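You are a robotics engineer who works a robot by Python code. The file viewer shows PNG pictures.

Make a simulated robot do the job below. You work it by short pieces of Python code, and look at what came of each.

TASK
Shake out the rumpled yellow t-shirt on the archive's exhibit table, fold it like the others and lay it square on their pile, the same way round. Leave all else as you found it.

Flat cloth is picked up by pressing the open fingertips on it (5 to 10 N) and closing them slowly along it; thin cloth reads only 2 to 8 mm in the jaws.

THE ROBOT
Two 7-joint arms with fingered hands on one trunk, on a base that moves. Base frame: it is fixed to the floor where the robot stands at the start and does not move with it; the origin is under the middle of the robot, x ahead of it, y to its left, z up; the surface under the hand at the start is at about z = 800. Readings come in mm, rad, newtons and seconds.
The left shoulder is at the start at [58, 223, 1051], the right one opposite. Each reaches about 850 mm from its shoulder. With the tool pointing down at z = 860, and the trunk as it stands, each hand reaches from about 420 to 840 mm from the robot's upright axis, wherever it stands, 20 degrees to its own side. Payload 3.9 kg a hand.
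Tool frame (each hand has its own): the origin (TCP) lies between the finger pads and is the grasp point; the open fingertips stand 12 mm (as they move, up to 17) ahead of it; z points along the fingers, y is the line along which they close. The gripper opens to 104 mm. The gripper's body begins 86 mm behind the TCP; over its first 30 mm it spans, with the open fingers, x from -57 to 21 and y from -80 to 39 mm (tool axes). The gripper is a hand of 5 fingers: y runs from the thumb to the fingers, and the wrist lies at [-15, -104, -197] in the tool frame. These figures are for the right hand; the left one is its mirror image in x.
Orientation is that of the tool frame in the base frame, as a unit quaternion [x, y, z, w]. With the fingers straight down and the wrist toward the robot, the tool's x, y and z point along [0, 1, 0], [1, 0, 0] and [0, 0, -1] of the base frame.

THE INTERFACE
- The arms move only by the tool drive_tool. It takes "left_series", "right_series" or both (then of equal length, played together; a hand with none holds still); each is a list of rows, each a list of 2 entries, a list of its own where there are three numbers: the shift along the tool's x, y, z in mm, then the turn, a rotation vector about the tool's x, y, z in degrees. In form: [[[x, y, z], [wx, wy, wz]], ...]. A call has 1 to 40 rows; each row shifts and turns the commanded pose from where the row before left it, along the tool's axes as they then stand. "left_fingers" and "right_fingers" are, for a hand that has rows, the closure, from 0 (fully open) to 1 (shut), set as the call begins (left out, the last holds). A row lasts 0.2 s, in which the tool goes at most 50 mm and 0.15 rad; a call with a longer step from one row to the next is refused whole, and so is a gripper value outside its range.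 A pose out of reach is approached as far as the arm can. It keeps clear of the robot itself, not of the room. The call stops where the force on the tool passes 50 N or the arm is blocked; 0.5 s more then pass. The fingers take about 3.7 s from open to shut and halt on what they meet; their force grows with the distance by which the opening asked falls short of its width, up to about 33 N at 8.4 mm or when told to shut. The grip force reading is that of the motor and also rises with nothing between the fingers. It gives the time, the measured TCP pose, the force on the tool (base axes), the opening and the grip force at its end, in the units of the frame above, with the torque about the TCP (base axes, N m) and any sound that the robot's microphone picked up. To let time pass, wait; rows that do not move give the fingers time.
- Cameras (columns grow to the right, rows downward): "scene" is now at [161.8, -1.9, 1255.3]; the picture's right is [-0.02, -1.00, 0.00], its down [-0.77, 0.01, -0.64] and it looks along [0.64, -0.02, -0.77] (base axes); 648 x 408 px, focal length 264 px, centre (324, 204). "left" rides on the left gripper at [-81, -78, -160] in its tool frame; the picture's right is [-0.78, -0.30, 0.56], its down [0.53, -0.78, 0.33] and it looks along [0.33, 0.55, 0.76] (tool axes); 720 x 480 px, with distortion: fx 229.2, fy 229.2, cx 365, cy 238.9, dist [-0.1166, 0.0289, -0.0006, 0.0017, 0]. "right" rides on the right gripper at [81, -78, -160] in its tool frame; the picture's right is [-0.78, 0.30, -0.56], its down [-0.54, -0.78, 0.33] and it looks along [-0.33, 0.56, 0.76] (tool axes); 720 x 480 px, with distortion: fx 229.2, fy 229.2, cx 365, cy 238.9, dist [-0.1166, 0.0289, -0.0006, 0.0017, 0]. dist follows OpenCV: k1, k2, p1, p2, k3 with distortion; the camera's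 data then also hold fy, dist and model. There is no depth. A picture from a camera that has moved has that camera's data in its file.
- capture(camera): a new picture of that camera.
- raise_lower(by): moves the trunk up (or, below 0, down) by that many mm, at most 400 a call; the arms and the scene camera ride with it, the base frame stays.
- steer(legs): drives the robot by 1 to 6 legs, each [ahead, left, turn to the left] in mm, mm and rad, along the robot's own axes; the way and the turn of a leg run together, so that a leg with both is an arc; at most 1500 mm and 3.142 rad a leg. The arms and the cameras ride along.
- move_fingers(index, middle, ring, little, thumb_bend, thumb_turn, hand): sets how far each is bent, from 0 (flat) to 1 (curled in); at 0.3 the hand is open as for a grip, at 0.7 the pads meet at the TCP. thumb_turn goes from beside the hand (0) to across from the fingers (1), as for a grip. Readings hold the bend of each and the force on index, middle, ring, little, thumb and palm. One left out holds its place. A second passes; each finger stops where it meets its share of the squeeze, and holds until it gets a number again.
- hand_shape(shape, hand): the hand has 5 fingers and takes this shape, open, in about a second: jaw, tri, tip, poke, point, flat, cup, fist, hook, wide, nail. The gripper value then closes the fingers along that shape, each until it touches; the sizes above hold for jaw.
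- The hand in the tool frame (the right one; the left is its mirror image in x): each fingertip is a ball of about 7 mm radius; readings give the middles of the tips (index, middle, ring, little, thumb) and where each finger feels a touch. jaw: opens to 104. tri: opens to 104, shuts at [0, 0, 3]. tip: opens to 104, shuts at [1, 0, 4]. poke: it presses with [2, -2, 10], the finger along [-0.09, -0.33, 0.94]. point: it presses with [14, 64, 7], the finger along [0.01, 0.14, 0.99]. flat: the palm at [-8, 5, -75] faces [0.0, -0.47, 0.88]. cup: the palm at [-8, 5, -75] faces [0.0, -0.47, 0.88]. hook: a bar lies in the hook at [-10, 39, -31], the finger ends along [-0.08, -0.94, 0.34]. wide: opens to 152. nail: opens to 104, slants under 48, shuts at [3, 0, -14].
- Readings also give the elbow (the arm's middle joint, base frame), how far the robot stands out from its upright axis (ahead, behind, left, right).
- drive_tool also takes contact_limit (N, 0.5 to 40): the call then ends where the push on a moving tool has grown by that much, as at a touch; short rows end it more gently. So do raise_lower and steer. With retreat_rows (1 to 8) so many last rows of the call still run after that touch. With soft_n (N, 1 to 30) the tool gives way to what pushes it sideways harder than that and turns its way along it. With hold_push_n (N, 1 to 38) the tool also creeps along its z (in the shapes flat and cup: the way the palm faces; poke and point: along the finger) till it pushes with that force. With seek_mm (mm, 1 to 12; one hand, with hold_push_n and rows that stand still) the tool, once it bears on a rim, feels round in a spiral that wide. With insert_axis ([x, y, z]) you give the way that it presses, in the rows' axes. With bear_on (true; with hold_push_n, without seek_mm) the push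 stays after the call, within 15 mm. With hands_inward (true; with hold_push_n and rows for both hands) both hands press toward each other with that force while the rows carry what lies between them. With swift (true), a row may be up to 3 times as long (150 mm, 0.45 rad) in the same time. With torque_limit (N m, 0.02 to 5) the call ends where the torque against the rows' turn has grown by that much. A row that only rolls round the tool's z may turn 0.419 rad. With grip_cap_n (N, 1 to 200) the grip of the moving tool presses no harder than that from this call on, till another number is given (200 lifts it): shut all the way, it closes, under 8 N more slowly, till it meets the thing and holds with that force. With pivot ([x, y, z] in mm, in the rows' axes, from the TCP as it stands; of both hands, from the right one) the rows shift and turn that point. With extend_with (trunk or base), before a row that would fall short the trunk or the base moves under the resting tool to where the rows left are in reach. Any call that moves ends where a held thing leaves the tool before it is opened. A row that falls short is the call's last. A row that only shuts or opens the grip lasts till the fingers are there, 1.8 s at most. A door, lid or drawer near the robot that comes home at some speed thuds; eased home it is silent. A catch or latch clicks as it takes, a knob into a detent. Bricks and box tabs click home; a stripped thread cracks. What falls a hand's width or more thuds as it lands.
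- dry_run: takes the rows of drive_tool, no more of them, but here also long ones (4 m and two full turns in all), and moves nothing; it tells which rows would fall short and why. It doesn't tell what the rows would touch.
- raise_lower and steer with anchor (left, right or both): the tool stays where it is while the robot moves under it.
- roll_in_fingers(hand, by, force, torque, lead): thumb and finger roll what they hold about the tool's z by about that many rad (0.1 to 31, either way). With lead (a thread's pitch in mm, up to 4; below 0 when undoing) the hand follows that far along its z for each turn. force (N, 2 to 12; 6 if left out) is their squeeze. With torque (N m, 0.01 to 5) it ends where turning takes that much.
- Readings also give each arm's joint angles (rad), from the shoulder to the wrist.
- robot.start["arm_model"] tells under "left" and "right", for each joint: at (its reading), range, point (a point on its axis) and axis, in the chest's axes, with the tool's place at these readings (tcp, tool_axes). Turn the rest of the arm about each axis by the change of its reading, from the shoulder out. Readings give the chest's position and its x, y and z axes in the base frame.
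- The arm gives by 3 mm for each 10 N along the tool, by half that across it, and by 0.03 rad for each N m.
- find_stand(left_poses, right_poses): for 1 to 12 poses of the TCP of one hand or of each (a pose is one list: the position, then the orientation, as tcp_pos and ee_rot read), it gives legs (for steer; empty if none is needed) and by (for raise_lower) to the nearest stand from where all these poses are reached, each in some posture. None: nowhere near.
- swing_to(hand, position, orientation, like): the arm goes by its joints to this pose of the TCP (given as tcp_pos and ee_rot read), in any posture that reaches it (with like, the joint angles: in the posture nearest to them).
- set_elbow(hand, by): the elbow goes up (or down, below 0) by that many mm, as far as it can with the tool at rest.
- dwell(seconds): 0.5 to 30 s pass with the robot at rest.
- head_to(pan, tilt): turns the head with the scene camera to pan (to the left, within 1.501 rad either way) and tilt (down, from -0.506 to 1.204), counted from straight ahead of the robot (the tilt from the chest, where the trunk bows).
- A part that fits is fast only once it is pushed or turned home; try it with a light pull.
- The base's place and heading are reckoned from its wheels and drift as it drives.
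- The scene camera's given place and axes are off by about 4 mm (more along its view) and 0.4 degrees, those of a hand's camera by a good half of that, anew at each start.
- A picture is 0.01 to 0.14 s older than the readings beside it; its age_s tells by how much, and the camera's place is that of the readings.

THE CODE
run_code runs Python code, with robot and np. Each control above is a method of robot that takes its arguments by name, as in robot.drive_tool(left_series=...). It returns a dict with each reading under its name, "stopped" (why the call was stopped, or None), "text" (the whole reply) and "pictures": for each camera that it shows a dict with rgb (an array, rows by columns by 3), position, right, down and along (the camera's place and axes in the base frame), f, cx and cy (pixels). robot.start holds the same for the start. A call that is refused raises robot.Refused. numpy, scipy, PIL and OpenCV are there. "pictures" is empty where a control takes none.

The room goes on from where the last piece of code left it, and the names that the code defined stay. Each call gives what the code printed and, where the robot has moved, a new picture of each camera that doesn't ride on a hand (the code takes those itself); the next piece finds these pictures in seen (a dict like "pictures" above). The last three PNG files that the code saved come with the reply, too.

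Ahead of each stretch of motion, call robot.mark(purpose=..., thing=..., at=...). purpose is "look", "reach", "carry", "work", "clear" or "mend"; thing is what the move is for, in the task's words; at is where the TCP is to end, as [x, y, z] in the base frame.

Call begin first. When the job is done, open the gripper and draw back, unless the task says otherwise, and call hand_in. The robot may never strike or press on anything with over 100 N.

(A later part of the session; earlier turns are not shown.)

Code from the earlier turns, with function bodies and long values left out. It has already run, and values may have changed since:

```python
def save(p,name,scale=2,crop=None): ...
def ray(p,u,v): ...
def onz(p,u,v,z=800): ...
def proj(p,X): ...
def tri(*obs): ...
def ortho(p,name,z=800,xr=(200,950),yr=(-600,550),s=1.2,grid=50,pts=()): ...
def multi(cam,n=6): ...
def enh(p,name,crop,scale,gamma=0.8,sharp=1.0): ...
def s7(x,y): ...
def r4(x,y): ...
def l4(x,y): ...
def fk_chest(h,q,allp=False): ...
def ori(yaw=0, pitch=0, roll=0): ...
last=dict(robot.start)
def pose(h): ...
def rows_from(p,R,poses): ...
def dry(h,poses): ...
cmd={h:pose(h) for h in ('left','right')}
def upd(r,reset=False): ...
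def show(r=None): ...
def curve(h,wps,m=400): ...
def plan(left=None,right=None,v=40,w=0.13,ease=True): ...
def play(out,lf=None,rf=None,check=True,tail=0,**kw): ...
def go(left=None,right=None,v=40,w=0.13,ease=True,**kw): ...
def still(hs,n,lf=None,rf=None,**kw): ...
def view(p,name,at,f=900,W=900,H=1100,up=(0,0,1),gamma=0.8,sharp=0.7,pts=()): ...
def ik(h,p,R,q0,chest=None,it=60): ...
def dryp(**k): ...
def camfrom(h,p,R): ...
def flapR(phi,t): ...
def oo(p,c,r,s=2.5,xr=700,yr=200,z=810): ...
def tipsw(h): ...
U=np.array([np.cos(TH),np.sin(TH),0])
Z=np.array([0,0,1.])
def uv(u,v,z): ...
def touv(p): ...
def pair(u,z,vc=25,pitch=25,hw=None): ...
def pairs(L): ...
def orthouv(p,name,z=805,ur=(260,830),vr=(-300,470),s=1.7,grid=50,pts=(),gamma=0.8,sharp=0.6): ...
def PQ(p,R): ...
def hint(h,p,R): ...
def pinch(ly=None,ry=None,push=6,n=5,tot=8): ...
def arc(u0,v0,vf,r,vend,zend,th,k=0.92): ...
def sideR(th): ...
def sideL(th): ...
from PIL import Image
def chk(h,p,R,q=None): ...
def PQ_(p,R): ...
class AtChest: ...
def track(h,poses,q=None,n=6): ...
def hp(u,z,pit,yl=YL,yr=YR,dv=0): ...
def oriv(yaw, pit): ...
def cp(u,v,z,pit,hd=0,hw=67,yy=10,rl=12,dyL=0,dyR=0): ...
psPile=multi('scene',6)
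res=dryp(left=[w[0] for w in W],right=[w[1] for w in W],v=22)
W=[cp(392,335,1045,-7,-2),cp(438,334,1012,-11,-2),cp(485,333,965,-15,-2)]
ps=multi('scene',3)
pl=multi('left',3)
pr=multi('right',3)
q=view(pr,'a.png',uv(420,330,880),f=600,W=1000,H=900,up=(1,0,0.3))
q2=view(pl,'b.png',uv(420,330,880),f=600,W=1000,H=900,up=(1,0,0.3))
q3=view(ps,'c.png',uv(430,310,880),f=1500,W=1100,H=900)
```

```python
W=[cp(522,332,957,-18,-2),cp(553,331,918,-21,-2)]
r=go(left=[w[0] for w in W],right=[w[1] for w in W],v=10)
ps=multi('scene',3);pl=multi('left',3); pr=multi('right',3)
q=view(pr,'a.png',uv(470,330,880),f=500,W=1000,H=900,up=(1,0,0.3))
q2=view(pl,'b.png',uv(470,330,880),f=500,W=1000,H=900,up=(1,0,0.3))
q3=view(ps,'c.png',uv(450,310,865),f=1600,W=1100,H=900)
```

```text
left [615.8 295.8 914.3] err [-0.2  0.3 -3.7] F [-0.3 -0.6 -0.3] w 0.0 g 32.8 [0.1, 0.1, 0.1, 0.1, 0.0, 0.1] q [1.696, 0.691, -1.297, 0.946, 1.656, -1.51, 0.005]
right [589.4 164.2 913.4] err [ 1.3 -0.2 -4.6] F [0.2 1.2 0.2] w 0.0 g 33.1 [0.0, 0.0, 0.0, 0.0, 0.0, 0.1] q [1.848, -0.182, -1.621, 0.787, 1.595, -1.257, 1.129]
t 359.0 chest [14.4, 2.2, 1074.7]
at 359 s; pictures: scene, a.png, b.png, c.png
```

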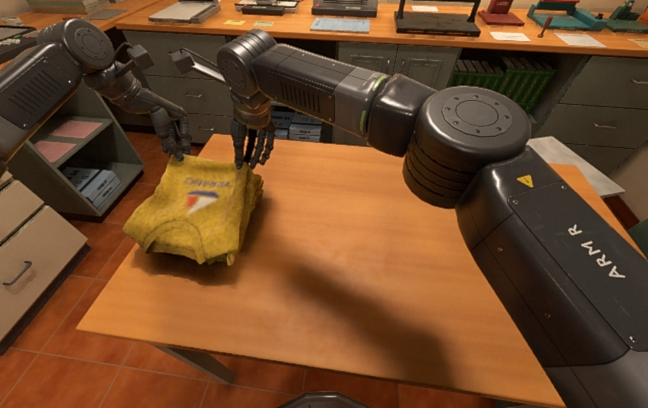

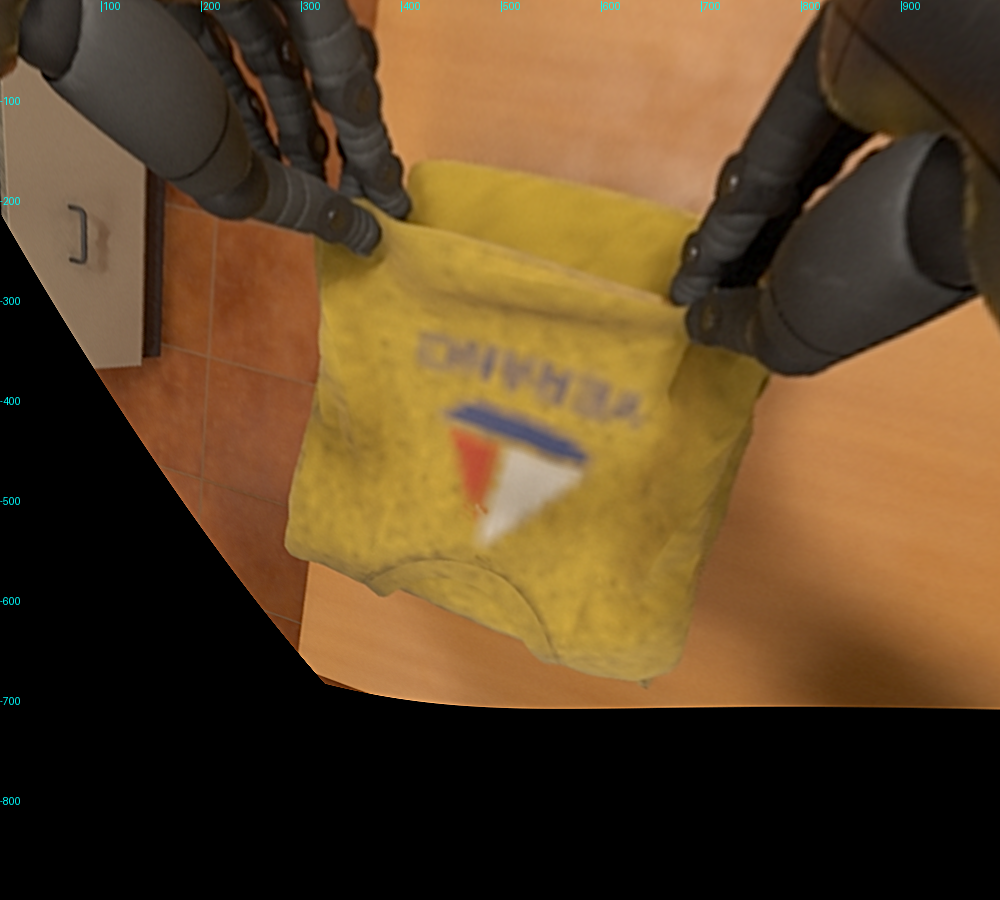

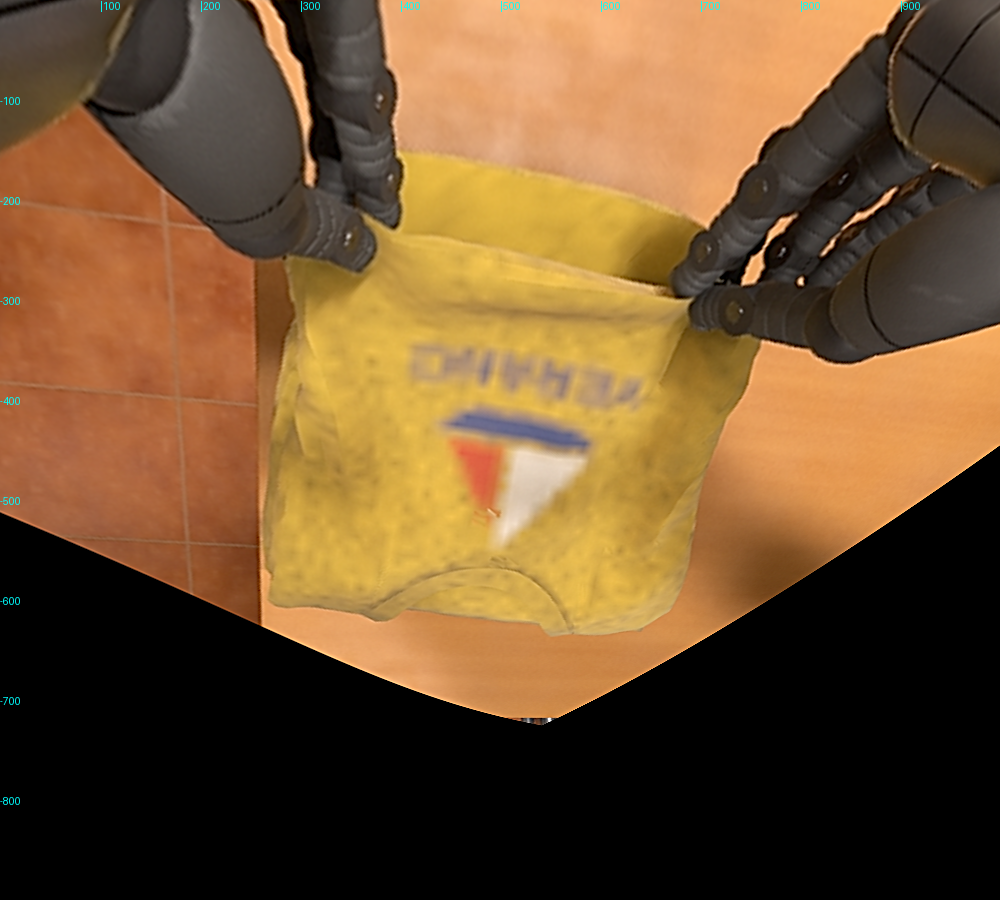

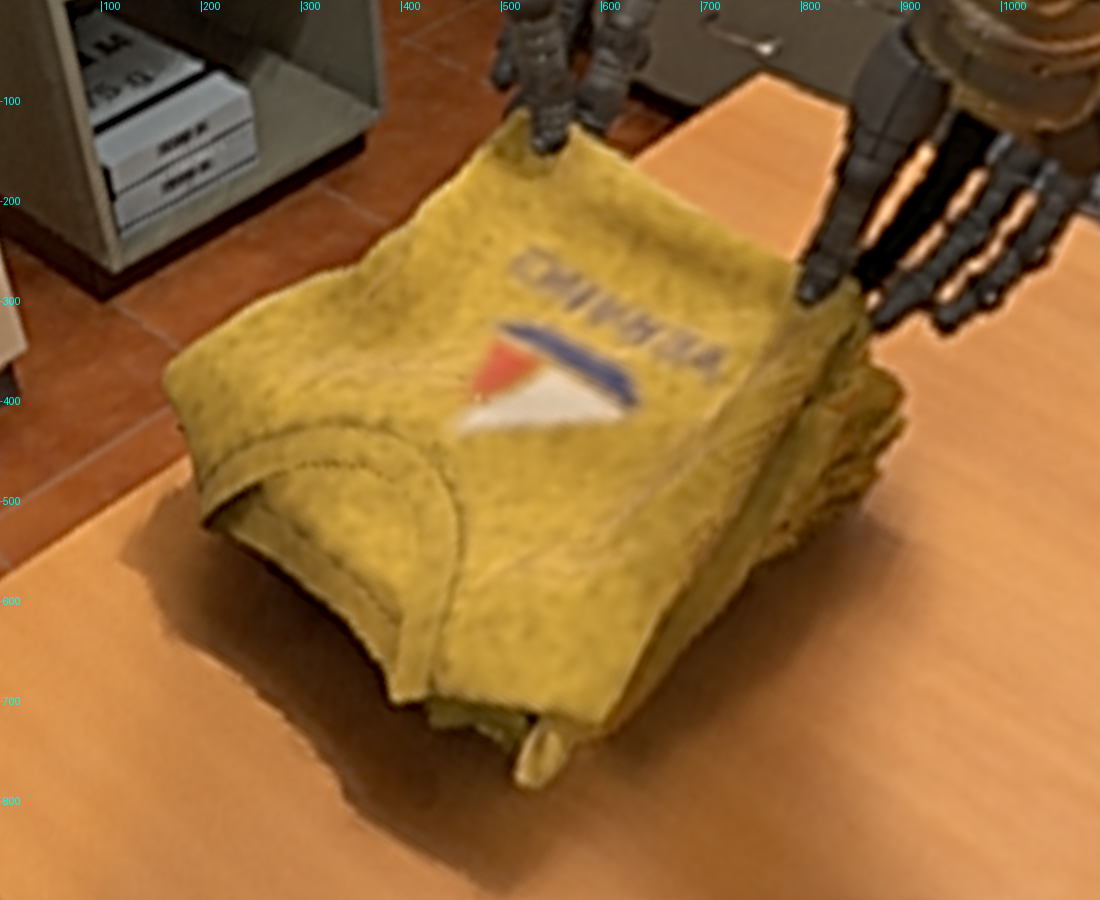

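```python
for n,s_,a,b_ in [('collarL',(205,522),(385,595),(382,620)),('collarR',(393,700),(538,660),(550,634)),('shL',(165,372),(287,550),(272,602)),('shR',(605,725),(672,672),(668,612)),('sail',(455,432),(482,547),(498,548))]:
    X,e=tri((q3,*s_),(q,*a),(q2,*b_)); print(n,touv(X),e)
print([touv(pose(h)[0]) for h in cmd])
ref=[(590,410),(588,240),(390,238),(398,414),(370,274),(373,371)]
b2=orthouv(pr,'a.png',855,(310,640),(190,470),3,20,pts=ref)
b3=orthouv(pl,'b.png',855,(310,640),(190,470),3,20,pts=ref)
b1=orthouv(ps,'o.png',855,(290,640),(190,490),3,20,pts=ref)
```

```text
collarL [349.6 382.4 850.1] [3.2, 2.1, 2.3]
collarR [343.2 279.7 848. ] [0.8, 2.9, 3.1]
shL [374.9 435.8 874.1] [1.3, 0.7, 1.1]
shR [374.9 214.6 863.7] [1.0, 1.5, 1.9]
sail [420.3 326.  884.4] [1.4, 0.9, 1.4]
[array([555.1, 398.2, 914.3]), array([551.9, 264.1, 913.4])]
at 359 s; pictures: a.png, b.png, o.png
```

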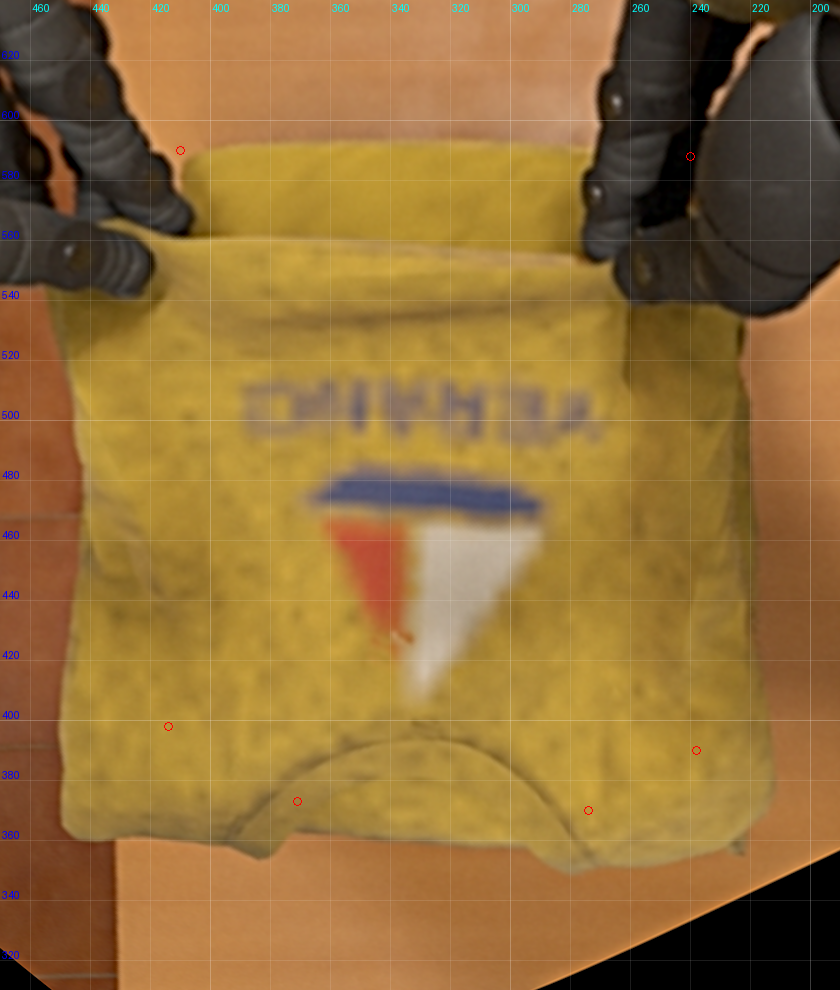

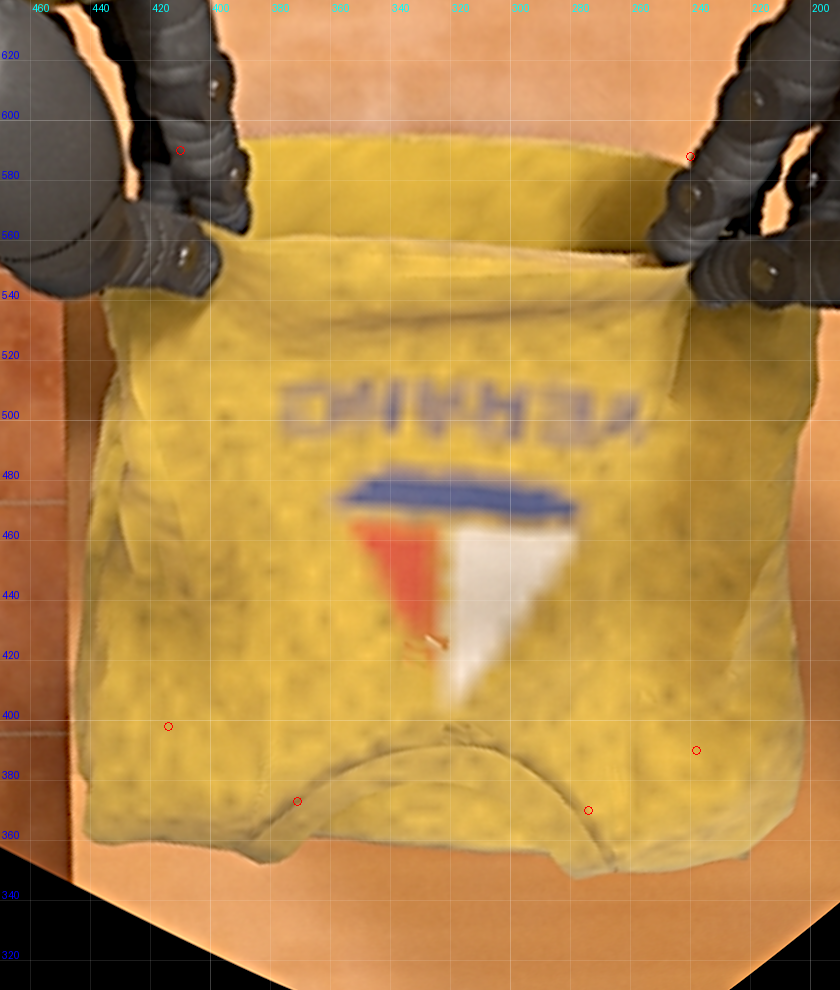

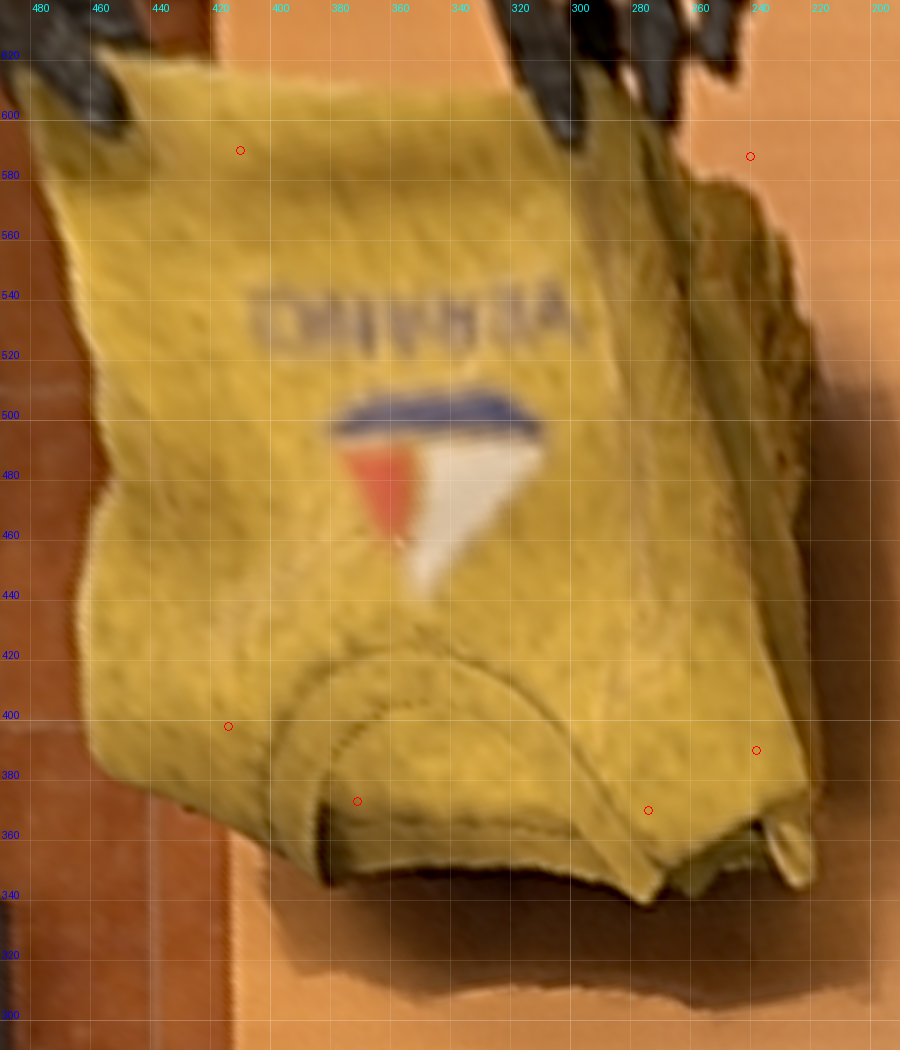

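```python
robot.mark(purpose="mend",thing="yellow t-shirt, side folds crept open",at=list(uv(505,122,828)))
W=[cp(528,331,985,-15,-2),cp(475,330,1060,-8,-2),cp(465,305,1112,-2,-1.5),cp(540,190,1112,4,-1),cp(650,75,1085,8,0),cp(700,55,1050,10,0)]
res=dryp(left=[w[0] for w in W],right=[w[1] for w in W],v=22); print(res)
if res[1][0].startswith('every'):
    r=go(left=[w[0] for w in W],right=[w[1] for w in W],v=22)
    ps=multi('scene',3);pl=multi('left',3); pr=multi('right',3)
    q=view(pr,'a.png',uv(700,55,950),f=700,W=1000,H=800)
    q2=view(pl,'b.png',uv(700,55,950),f=700,W=1000,H=800)
    q3=view(ps,None,uv(700,55,930),f=1800,W=900,H=900)
    b1=orthouv(ps,'o.png',855,(330,630),(190,470),3,20,pts=ref)
    Image.fromarray(np.hstack([q3['rgb'],np.array(Image.open('o.png'))])).save('c.png')
    Image.open('a.png').save('a.png');Image.open('b.png').save('b.png')
```

```text
(28, ['every row is in reach', ('left', [1.87, 0.19, -1.3, 0.91, 1.33, -1.08, 0.46], np.float64(0.0)), ('right', [2.05, 0.56, -1.64, 1.31, 1.35, -1.05, 0.88], np.float64(0.0))])
left [ 710.5   -2.3 1045. ] err [-0.1 -0.9 -5. ] F [-0.1 -0.7 -0.2] w 0.0 g 32.7 [0.0, 0.0, 0.0, 0.0, 0.0, 0.0] q [1.869, 0.204, -1.316, 0.941, 1.335, -1.077, 0.48]
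right [ 687.6 -134.1 1045.1] err [ 0.3 -0.7 -4.9] F [ 0.3  1.3 -0.1] w 0.0 g 32.8 [0.0, 0.1, 0.0, 0.1, 0.0, 0.1] q [2.061, 0.557, -1.667, 1.321, 1.36, -1.037, 0.897]
t 365.6 chest [14.9, -0.5, 1074.4]
at 367 s; pictures: scene, c.png, a.png, b.png
```

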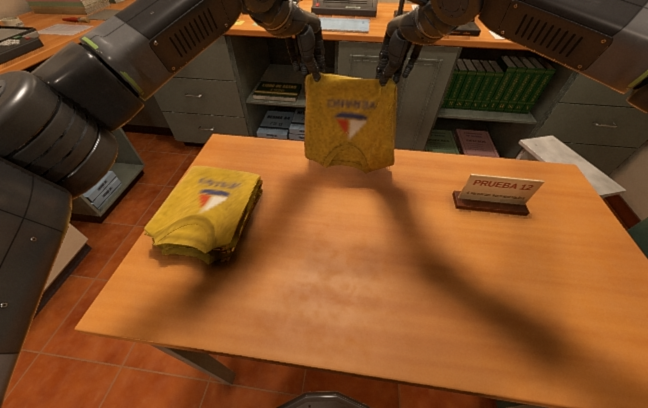

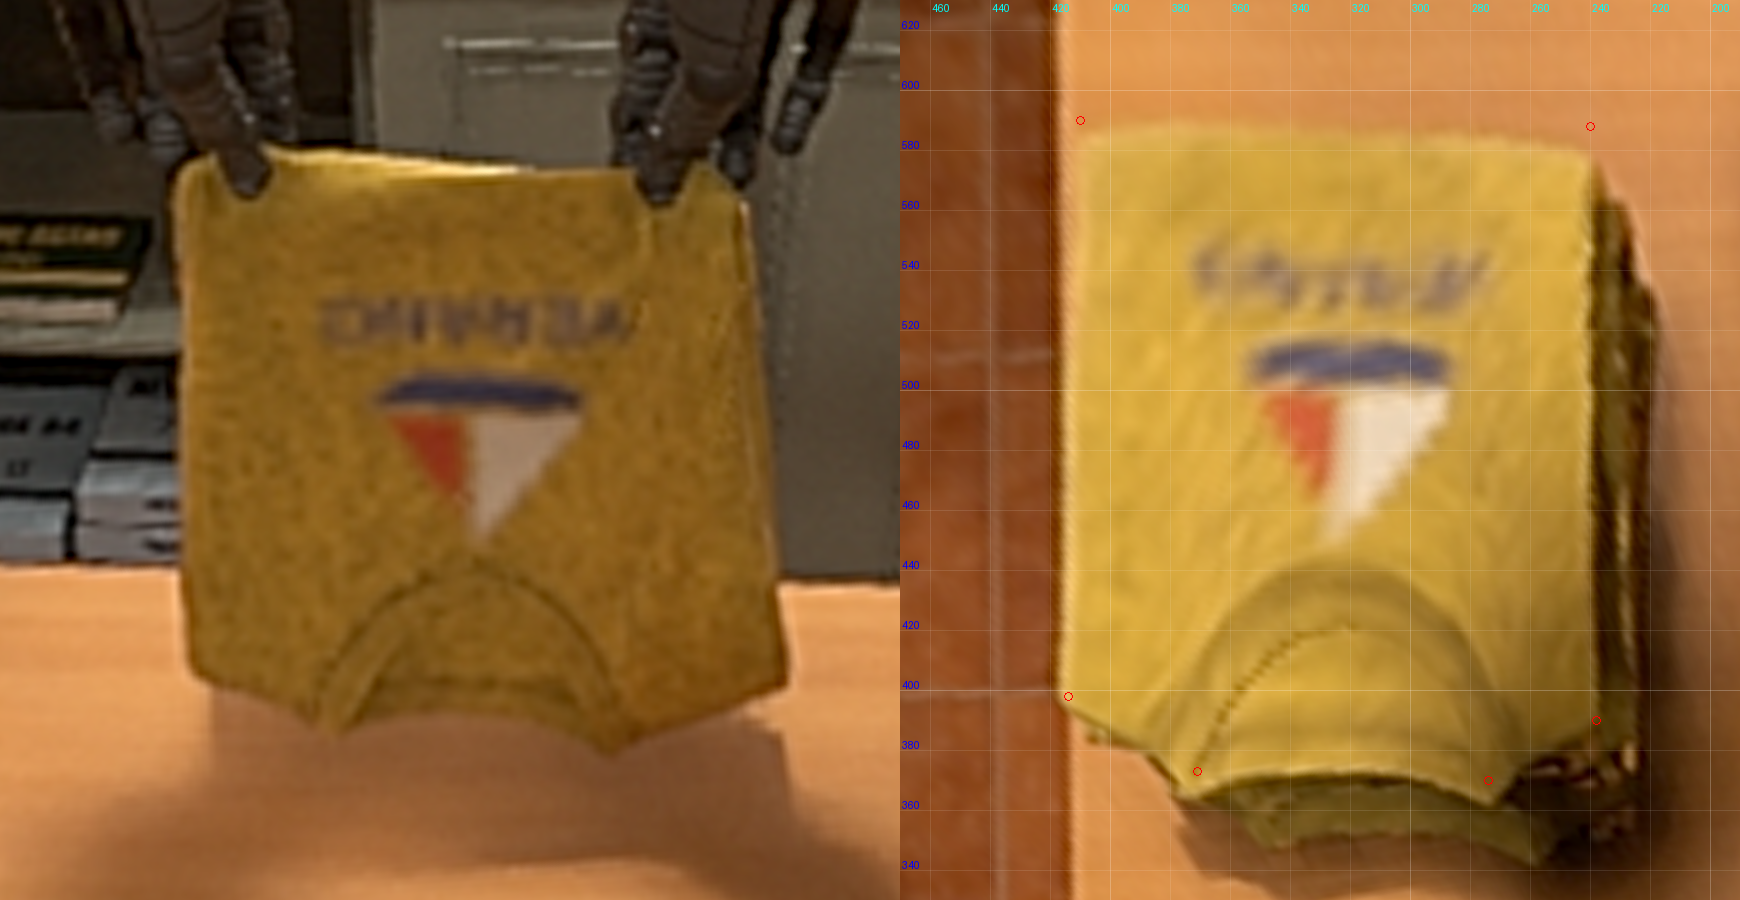

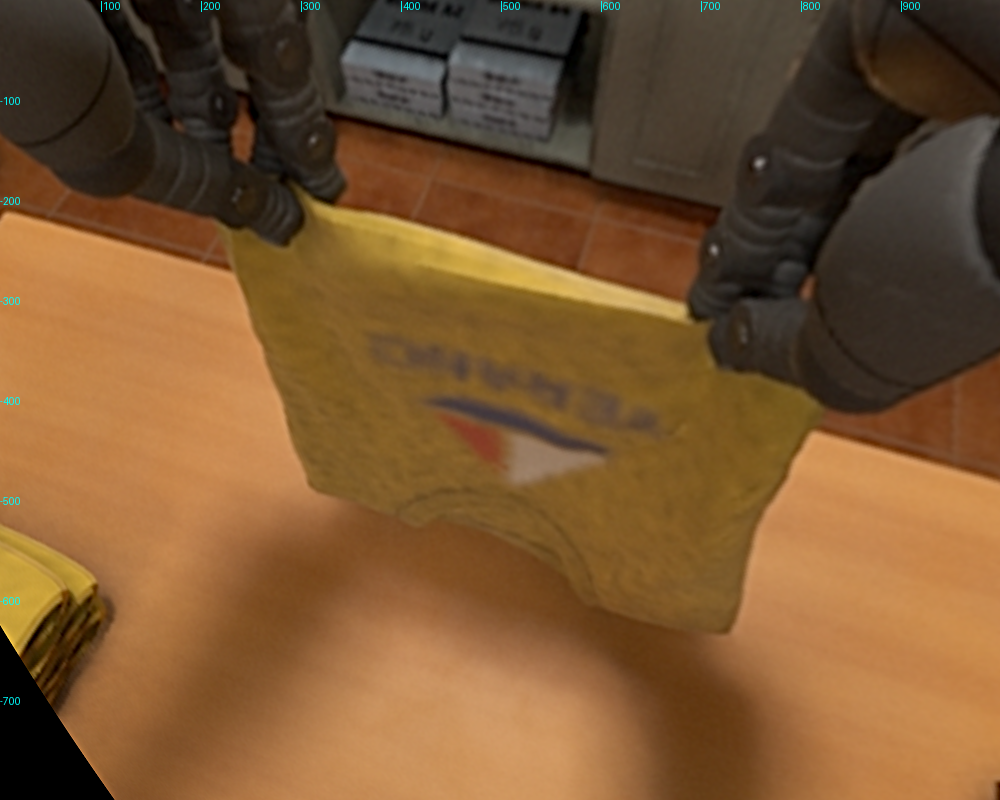

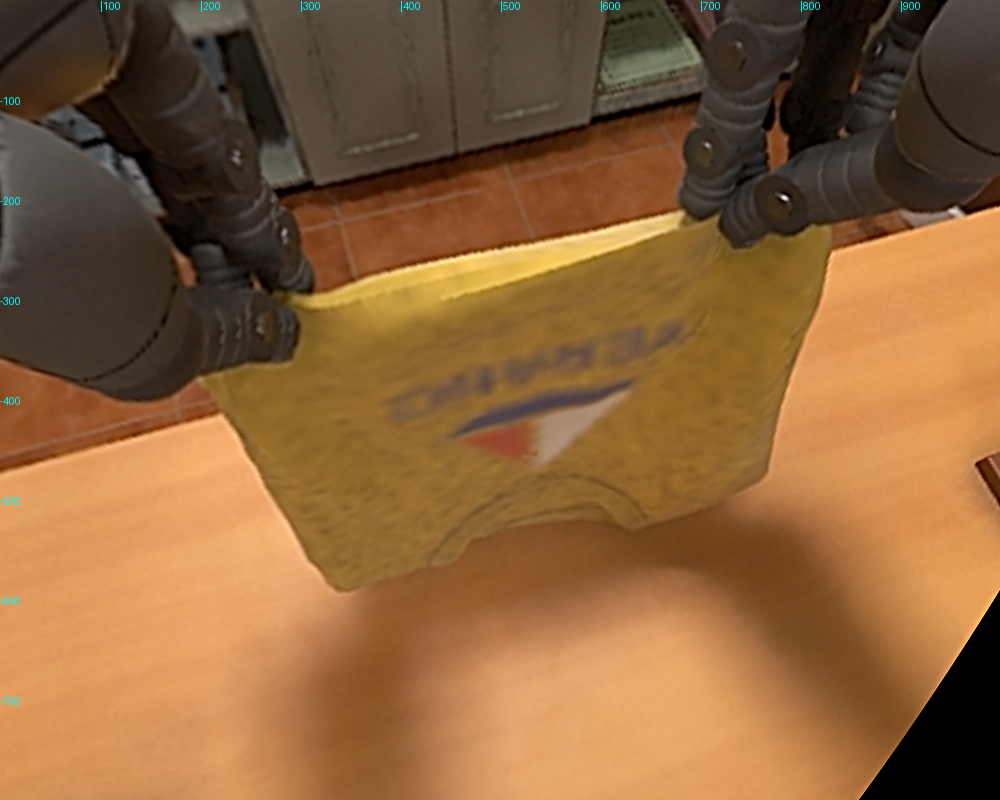

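```python
for n,s_,a,b_ in [('collarL',(335,738),(420,525),(447,565)),('collarR',(612,755),(590,603),(633,530)),('shL',(195,675),(312,487),(338,588)),('shR',(788,685),(732,632),(765,477))]:
    X,e=tri((q3,*s_),(q,*a),(q2,*b_)); print(n,touv(X),e)
W=[cp(712,55,1024,14,0),cp(680,55,1000,16,0),cp(625,55,950,18,0),cp(575,55,895,20,0)]
res=dryp(left=[w[0] for w in W],right=[w[1] for w in W],v=16); print(res)
```

```text
collarL [672.5  94.7 815. ] [3.0, 1.5, 1.5]
collarR [660.7  -8.5 822.8] [0.7, 0.3, 1.0]
shL [667.7 147.9 847.7] [0.6, 1.4, 1.8]
shR [661.  -71.6 860.3] [2.6, 0.9, 2.4]
(14, ['every row is in reach', ('left', [1.55, 0.61, -1.45, 1.85, 0.67, -0.94, 1.16], np.float64(0.0)), ('right', [1.84, 0.77, -1.82, 2.07, 0.56, -1.1, 1.64], np.float64(0.0))])
at 367 s; pictures: scene
```

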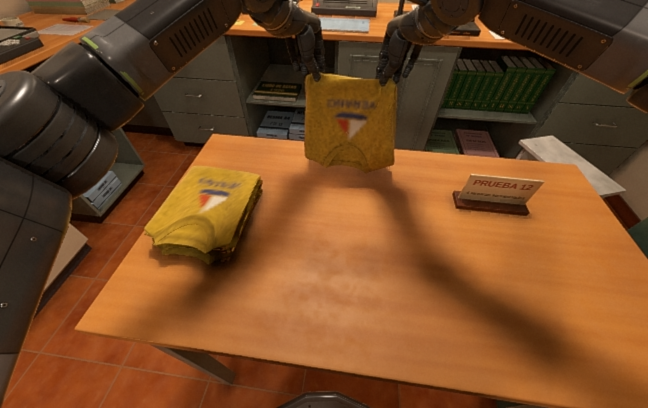

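```python
W=[cp(730,58,1046,20,0),cp(738,58,1034,24,0),cp(715,58,1022,24,0),cp(675,58,1010,24,0),cp(645,58,990,24,0)]
res=dryp(left=[w[0] for w in W],right=[w[1] for w in W],v=16); print(res)
if res[1][0].startswith('every'):
    r=go(left=[w[0] for w in W],right=[w[1] for w in W],v=16)
    ps=multi('scene',3);pl=multi('left',3); pr=multi('right',3)
    q=view(pr,'a.png',uv(660,55,890),f=700,W=1000,H=800)
    q2=view(pl,'b.png',uv(660,55,890),f=700,W=1000,H=800)
    q3=view(ps,'c.png',uv(660,55,890),f=1800,W=900,H=900)
```

```text
(11, ['every row is in reach', ('left', [1.71, 0.5, -1.39, 1.58, 0.88, -0.89, 0.94], np.float64(0.0)), ('right', [1.99, 0.72, -1.75, 1.82, 0.78, -1.0, 1.4], np.float64(0.0))])
left [656.8  11.  985.3] err [-0.1 -0.1 -4.7] F [-0.3 -1.3 -0.2] w 0.0 g 32.5 [0.0, 0.0, 0.0, 0.0, 0.1, 0.0] q [1.717, 0.503, -1.41, 1.583, 0.873, -0.89, 0.96]
right [ 633.9 -121.   985.4] err [ 0.3 -0.1 -4.6] F [ 0.2  1.6 -0.5] w 0.0 g 32.9 [0.1, 0.0, 0.0, 0.0, 0.0, 0.0] q [1.967, 0.721, -1.731, 1.831, 0.768, -1.011, 1.405]
t 370.3 chest [14.0, -0.4, 1075.1]
at 372 s; pictures: scene, a.png, b.png, c.png
```

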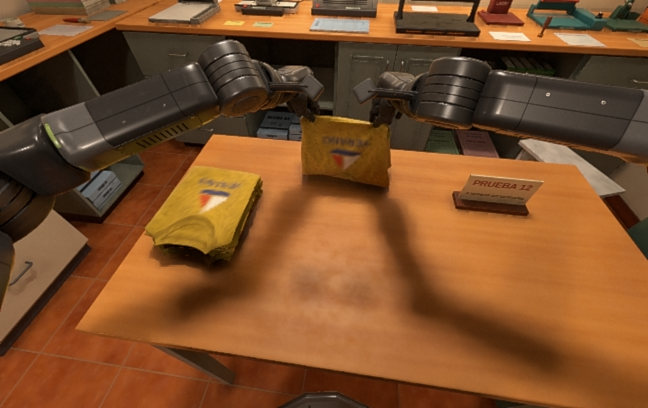

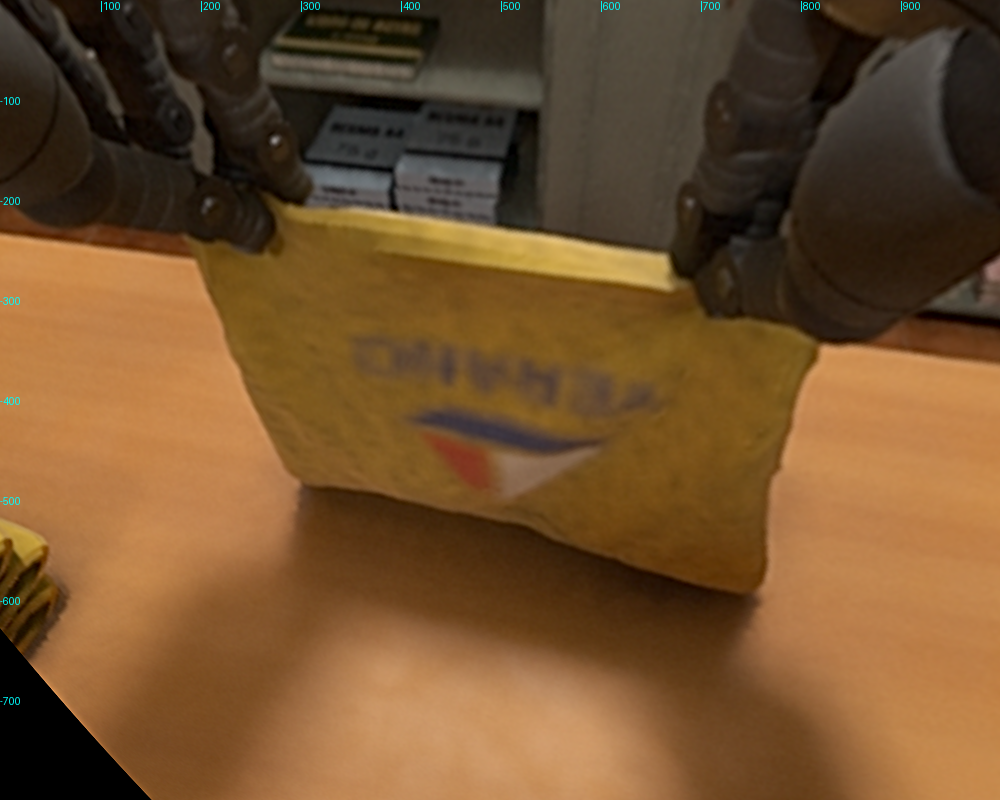

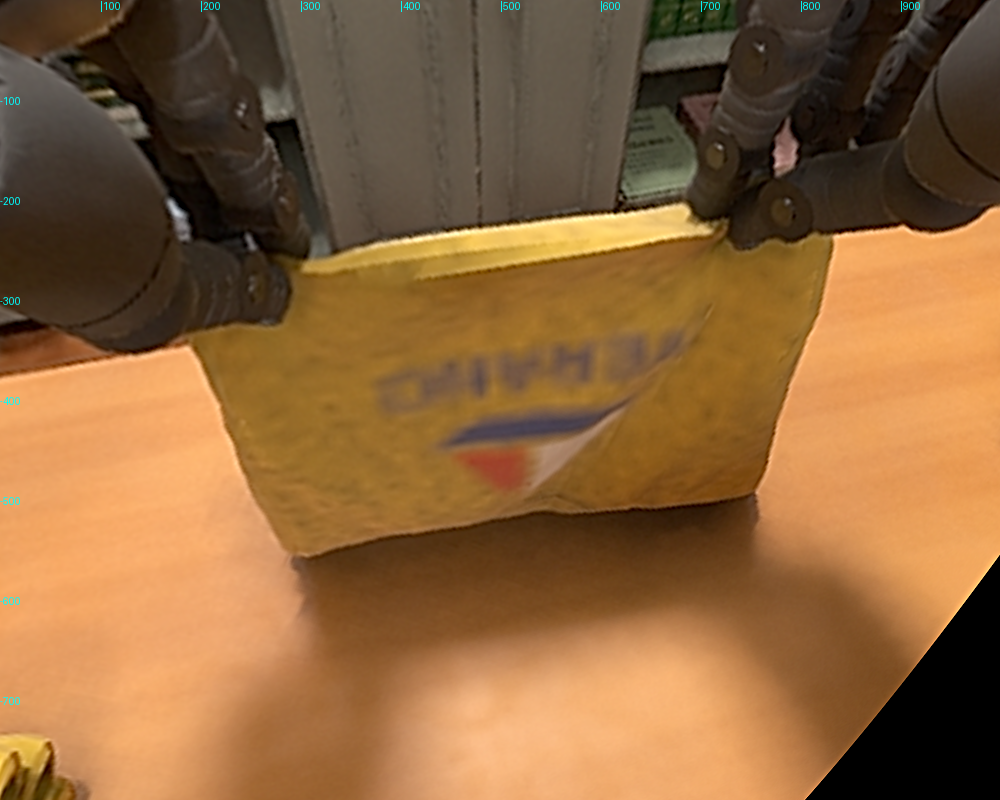

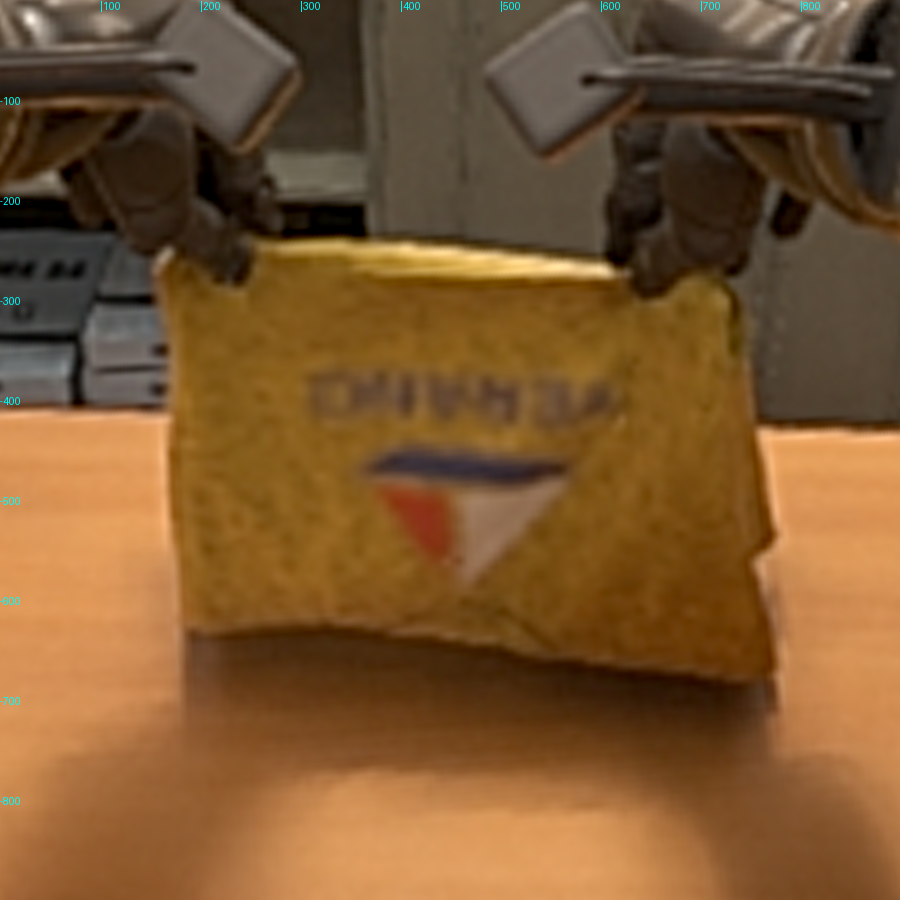

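```python
print(touv(onz(q3,190,630,810)),touv(onz(q3,775,680,810)))
W=[cp(605,58,940,24,0),cp(560,58,885,22,0),cp(525,58,845,20,0),cp(512,58,828,18,0)]
r=go(left=[w[0] for w in W],right=[w[1] for w in W],v=16)
ps=multi('scene',3);pl=multi('left',3); pr=multi('right',3)
print(last['left_elbow'])
b=orthouv(ps,'o.png',815,(450,790),(-110,210),2.8,20)
q=view(pr,'a.png',uv(620,55,820),f=700,W=1000,H=800)
q2=view(pl,'b.png',uv(620,55,820),f=700,W=1000,H=800)
```

```text
[646.3 153.2 810. ] [632.7 -66.6 810. ]
left [524.3  34.7 824.9] err [-1.6  0.5 -3.1] F [ 0.  -1.   1.5] w 0.0 g 33.0 [0.0, 0.1, 0.0, 0.0, 0.1, 0.0] q [1.393, 0.705, -1.503, 2.047, 0.461, -0.984, 1.297]
right [502.  -97.1 825.1] err [-0.7  0.7 -2.9] F [1.1 1.2 3.3] w 0.0 g 32.9 [0.1, 0.0, 0.2, 0.0, 0.0, 0.0] q [1.672, 0.759, -1.862, 2.222, 0.344, -1.241, 1.801]
t 374.8 chest [13.1, -0.1, 1074.3]
[301.0, 420.0, 988.0]
at 375 s; pictures: scene, o.png, a.png, b.png
```

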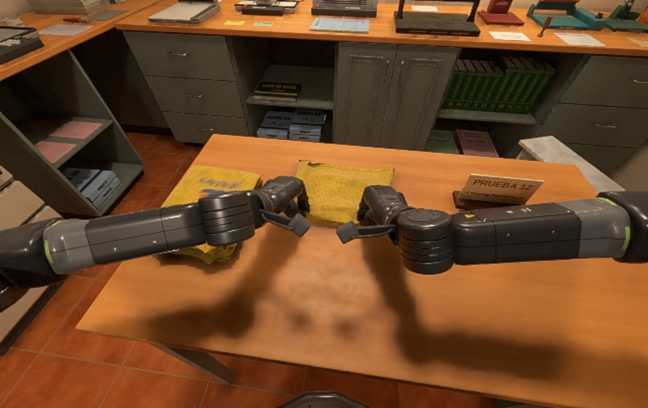

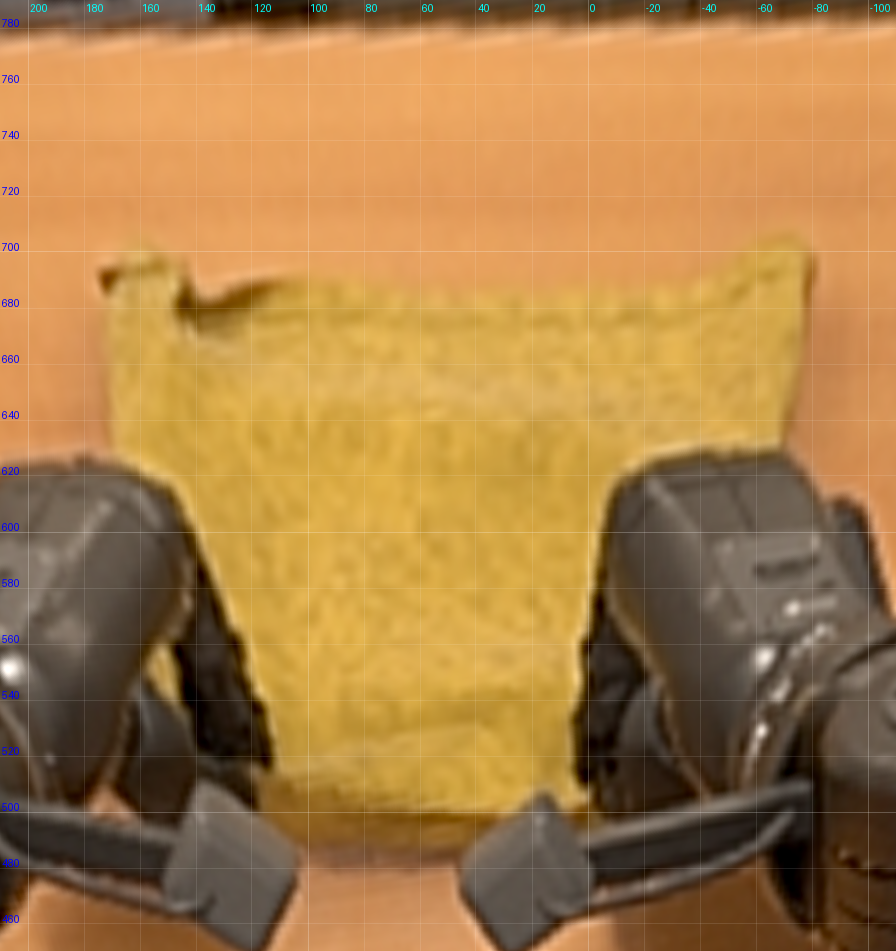

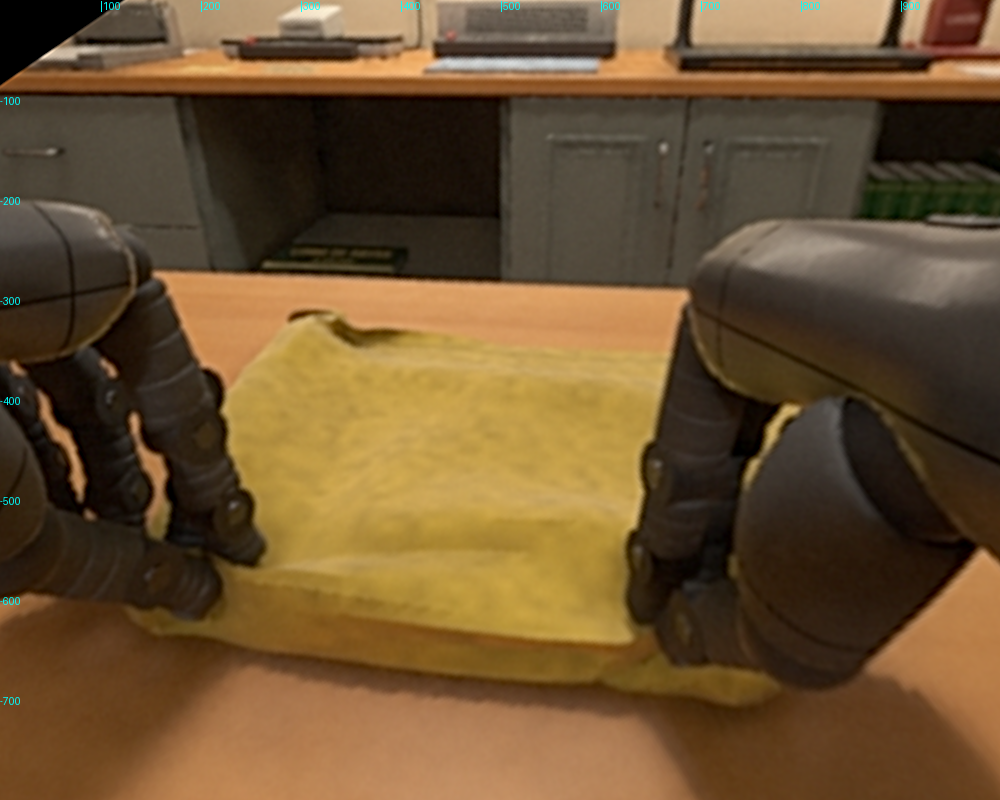

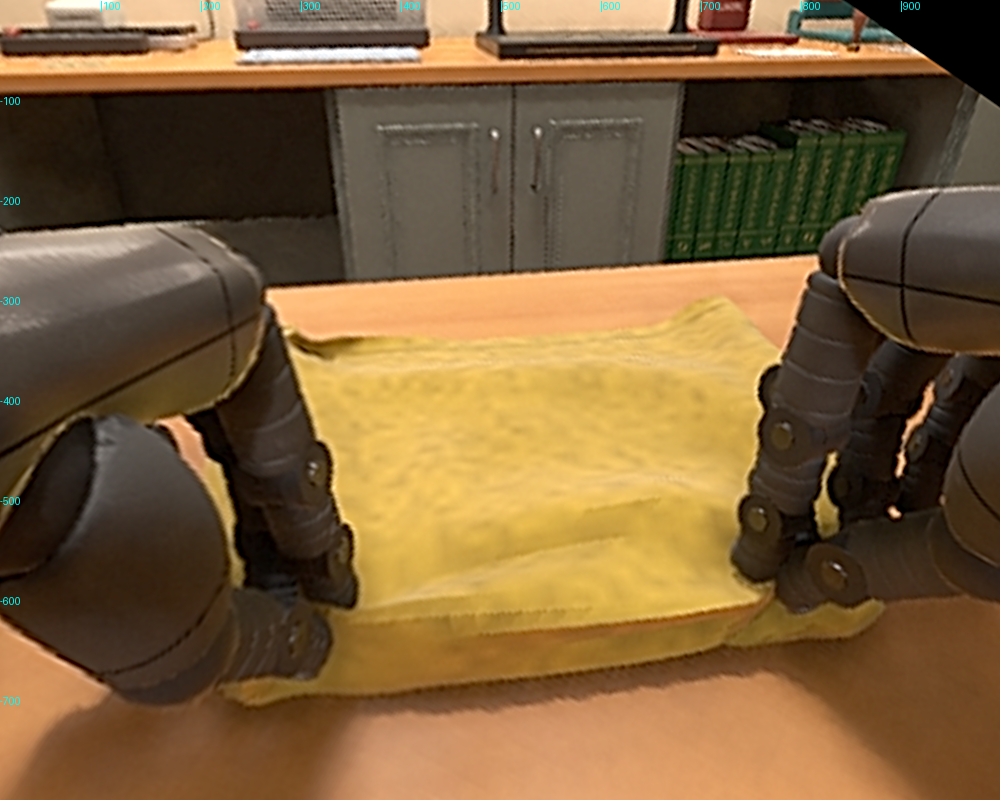

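```python
robot.mark(purpose="mend",thing="hem of the yellow t-shirt, to open the half fold",at=list(uv(690,135,825)))
out={}
for h in ('left','right'):
    p,R=cmd[h]; out[h]=[(p+Z*dz+U*du,R) for dz,du in [(2,-2),(4,-4),(7,-6),(14,-8),(28,-8),(46,-2)]]
r=play(out,lf=0.72,rf=0.72); show(r)
L=[(uv(590,130,895),ori(-16,8,-13)),(uv(670,135,885),ori(-12,0,-12))]
Rr=[(uv(590,-25,895),ori(-2,8,13)),(uv(670,-38,885),ori(-6,0,12))]
r=go(left=L,right=Rr,v=35)
ps=multi('scene',3);pl=multi('left',3); pr=multi('right',3)
b=orthouv(ps,'o.png',815,(450,790),(-110,210),2.8,20)
bl=orthouv(pl,'a.png',815,(450,790),(-110,210),2.8,20)
br=orthouv(pr,'b.png',815,(450,790),(-110,210),2.8,20)
print(touv(pl['position']),touv(pr['position']))
```

```text
left [523.4  35.  869.7] err [-0.6  0.5 -4.3] F [-0.2  0.  -0.1] w 29.4 g 0.1 [0.0, 0.1, 0.0, 0.0, 0.0, 0.0] q [1.478, 0.71, -1.454, 2.086, 0.59, -1.049, 1.255]
right [500.  -97.3 869.4] err [-0.7  0.1 -4.6] F [ 0.1  0.5 -0.1] w 31.2 g 0.0 [0.0, 0.0, 0.1, 0.1, 0.0, 0.0] q [1.773, 0.777, -1.81, 2.264, 0.492, -1.271, 1.749]
t 376.6 chest [13.5, -0.3, 1074.3]
left [681.5  16.4 880.3] err [-1.8 -0.2 -4.7] F [-0.5  0.1 -0.3] w 29.4 g 0.1 [0.0, 0.0, 0.0, 0.1, 0.0, 0.1] q [1.641, 0.298, -1.417, 1.133, 1.203, -1.031, 0.742]
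right [ 652.1 -153.9  880.8] err [-1.1 -0.1 -4.2] F [0.1 0.5 0. ] w 31.2 g 0.0 [0.1, 0.1, 0.1, 0.0, 0.0, 0.0] q [1.843, 0.651, -1.756, 1.496, 1.19, -0.974, 1.187]
t 378.5 chest [14.5, -0.6, 1074.5]
[ 590.6   91.3 1053.5] [ 588.     2.1 1052.7]
at 379 s; pictures: scene, o.png, a.png, b.png
```

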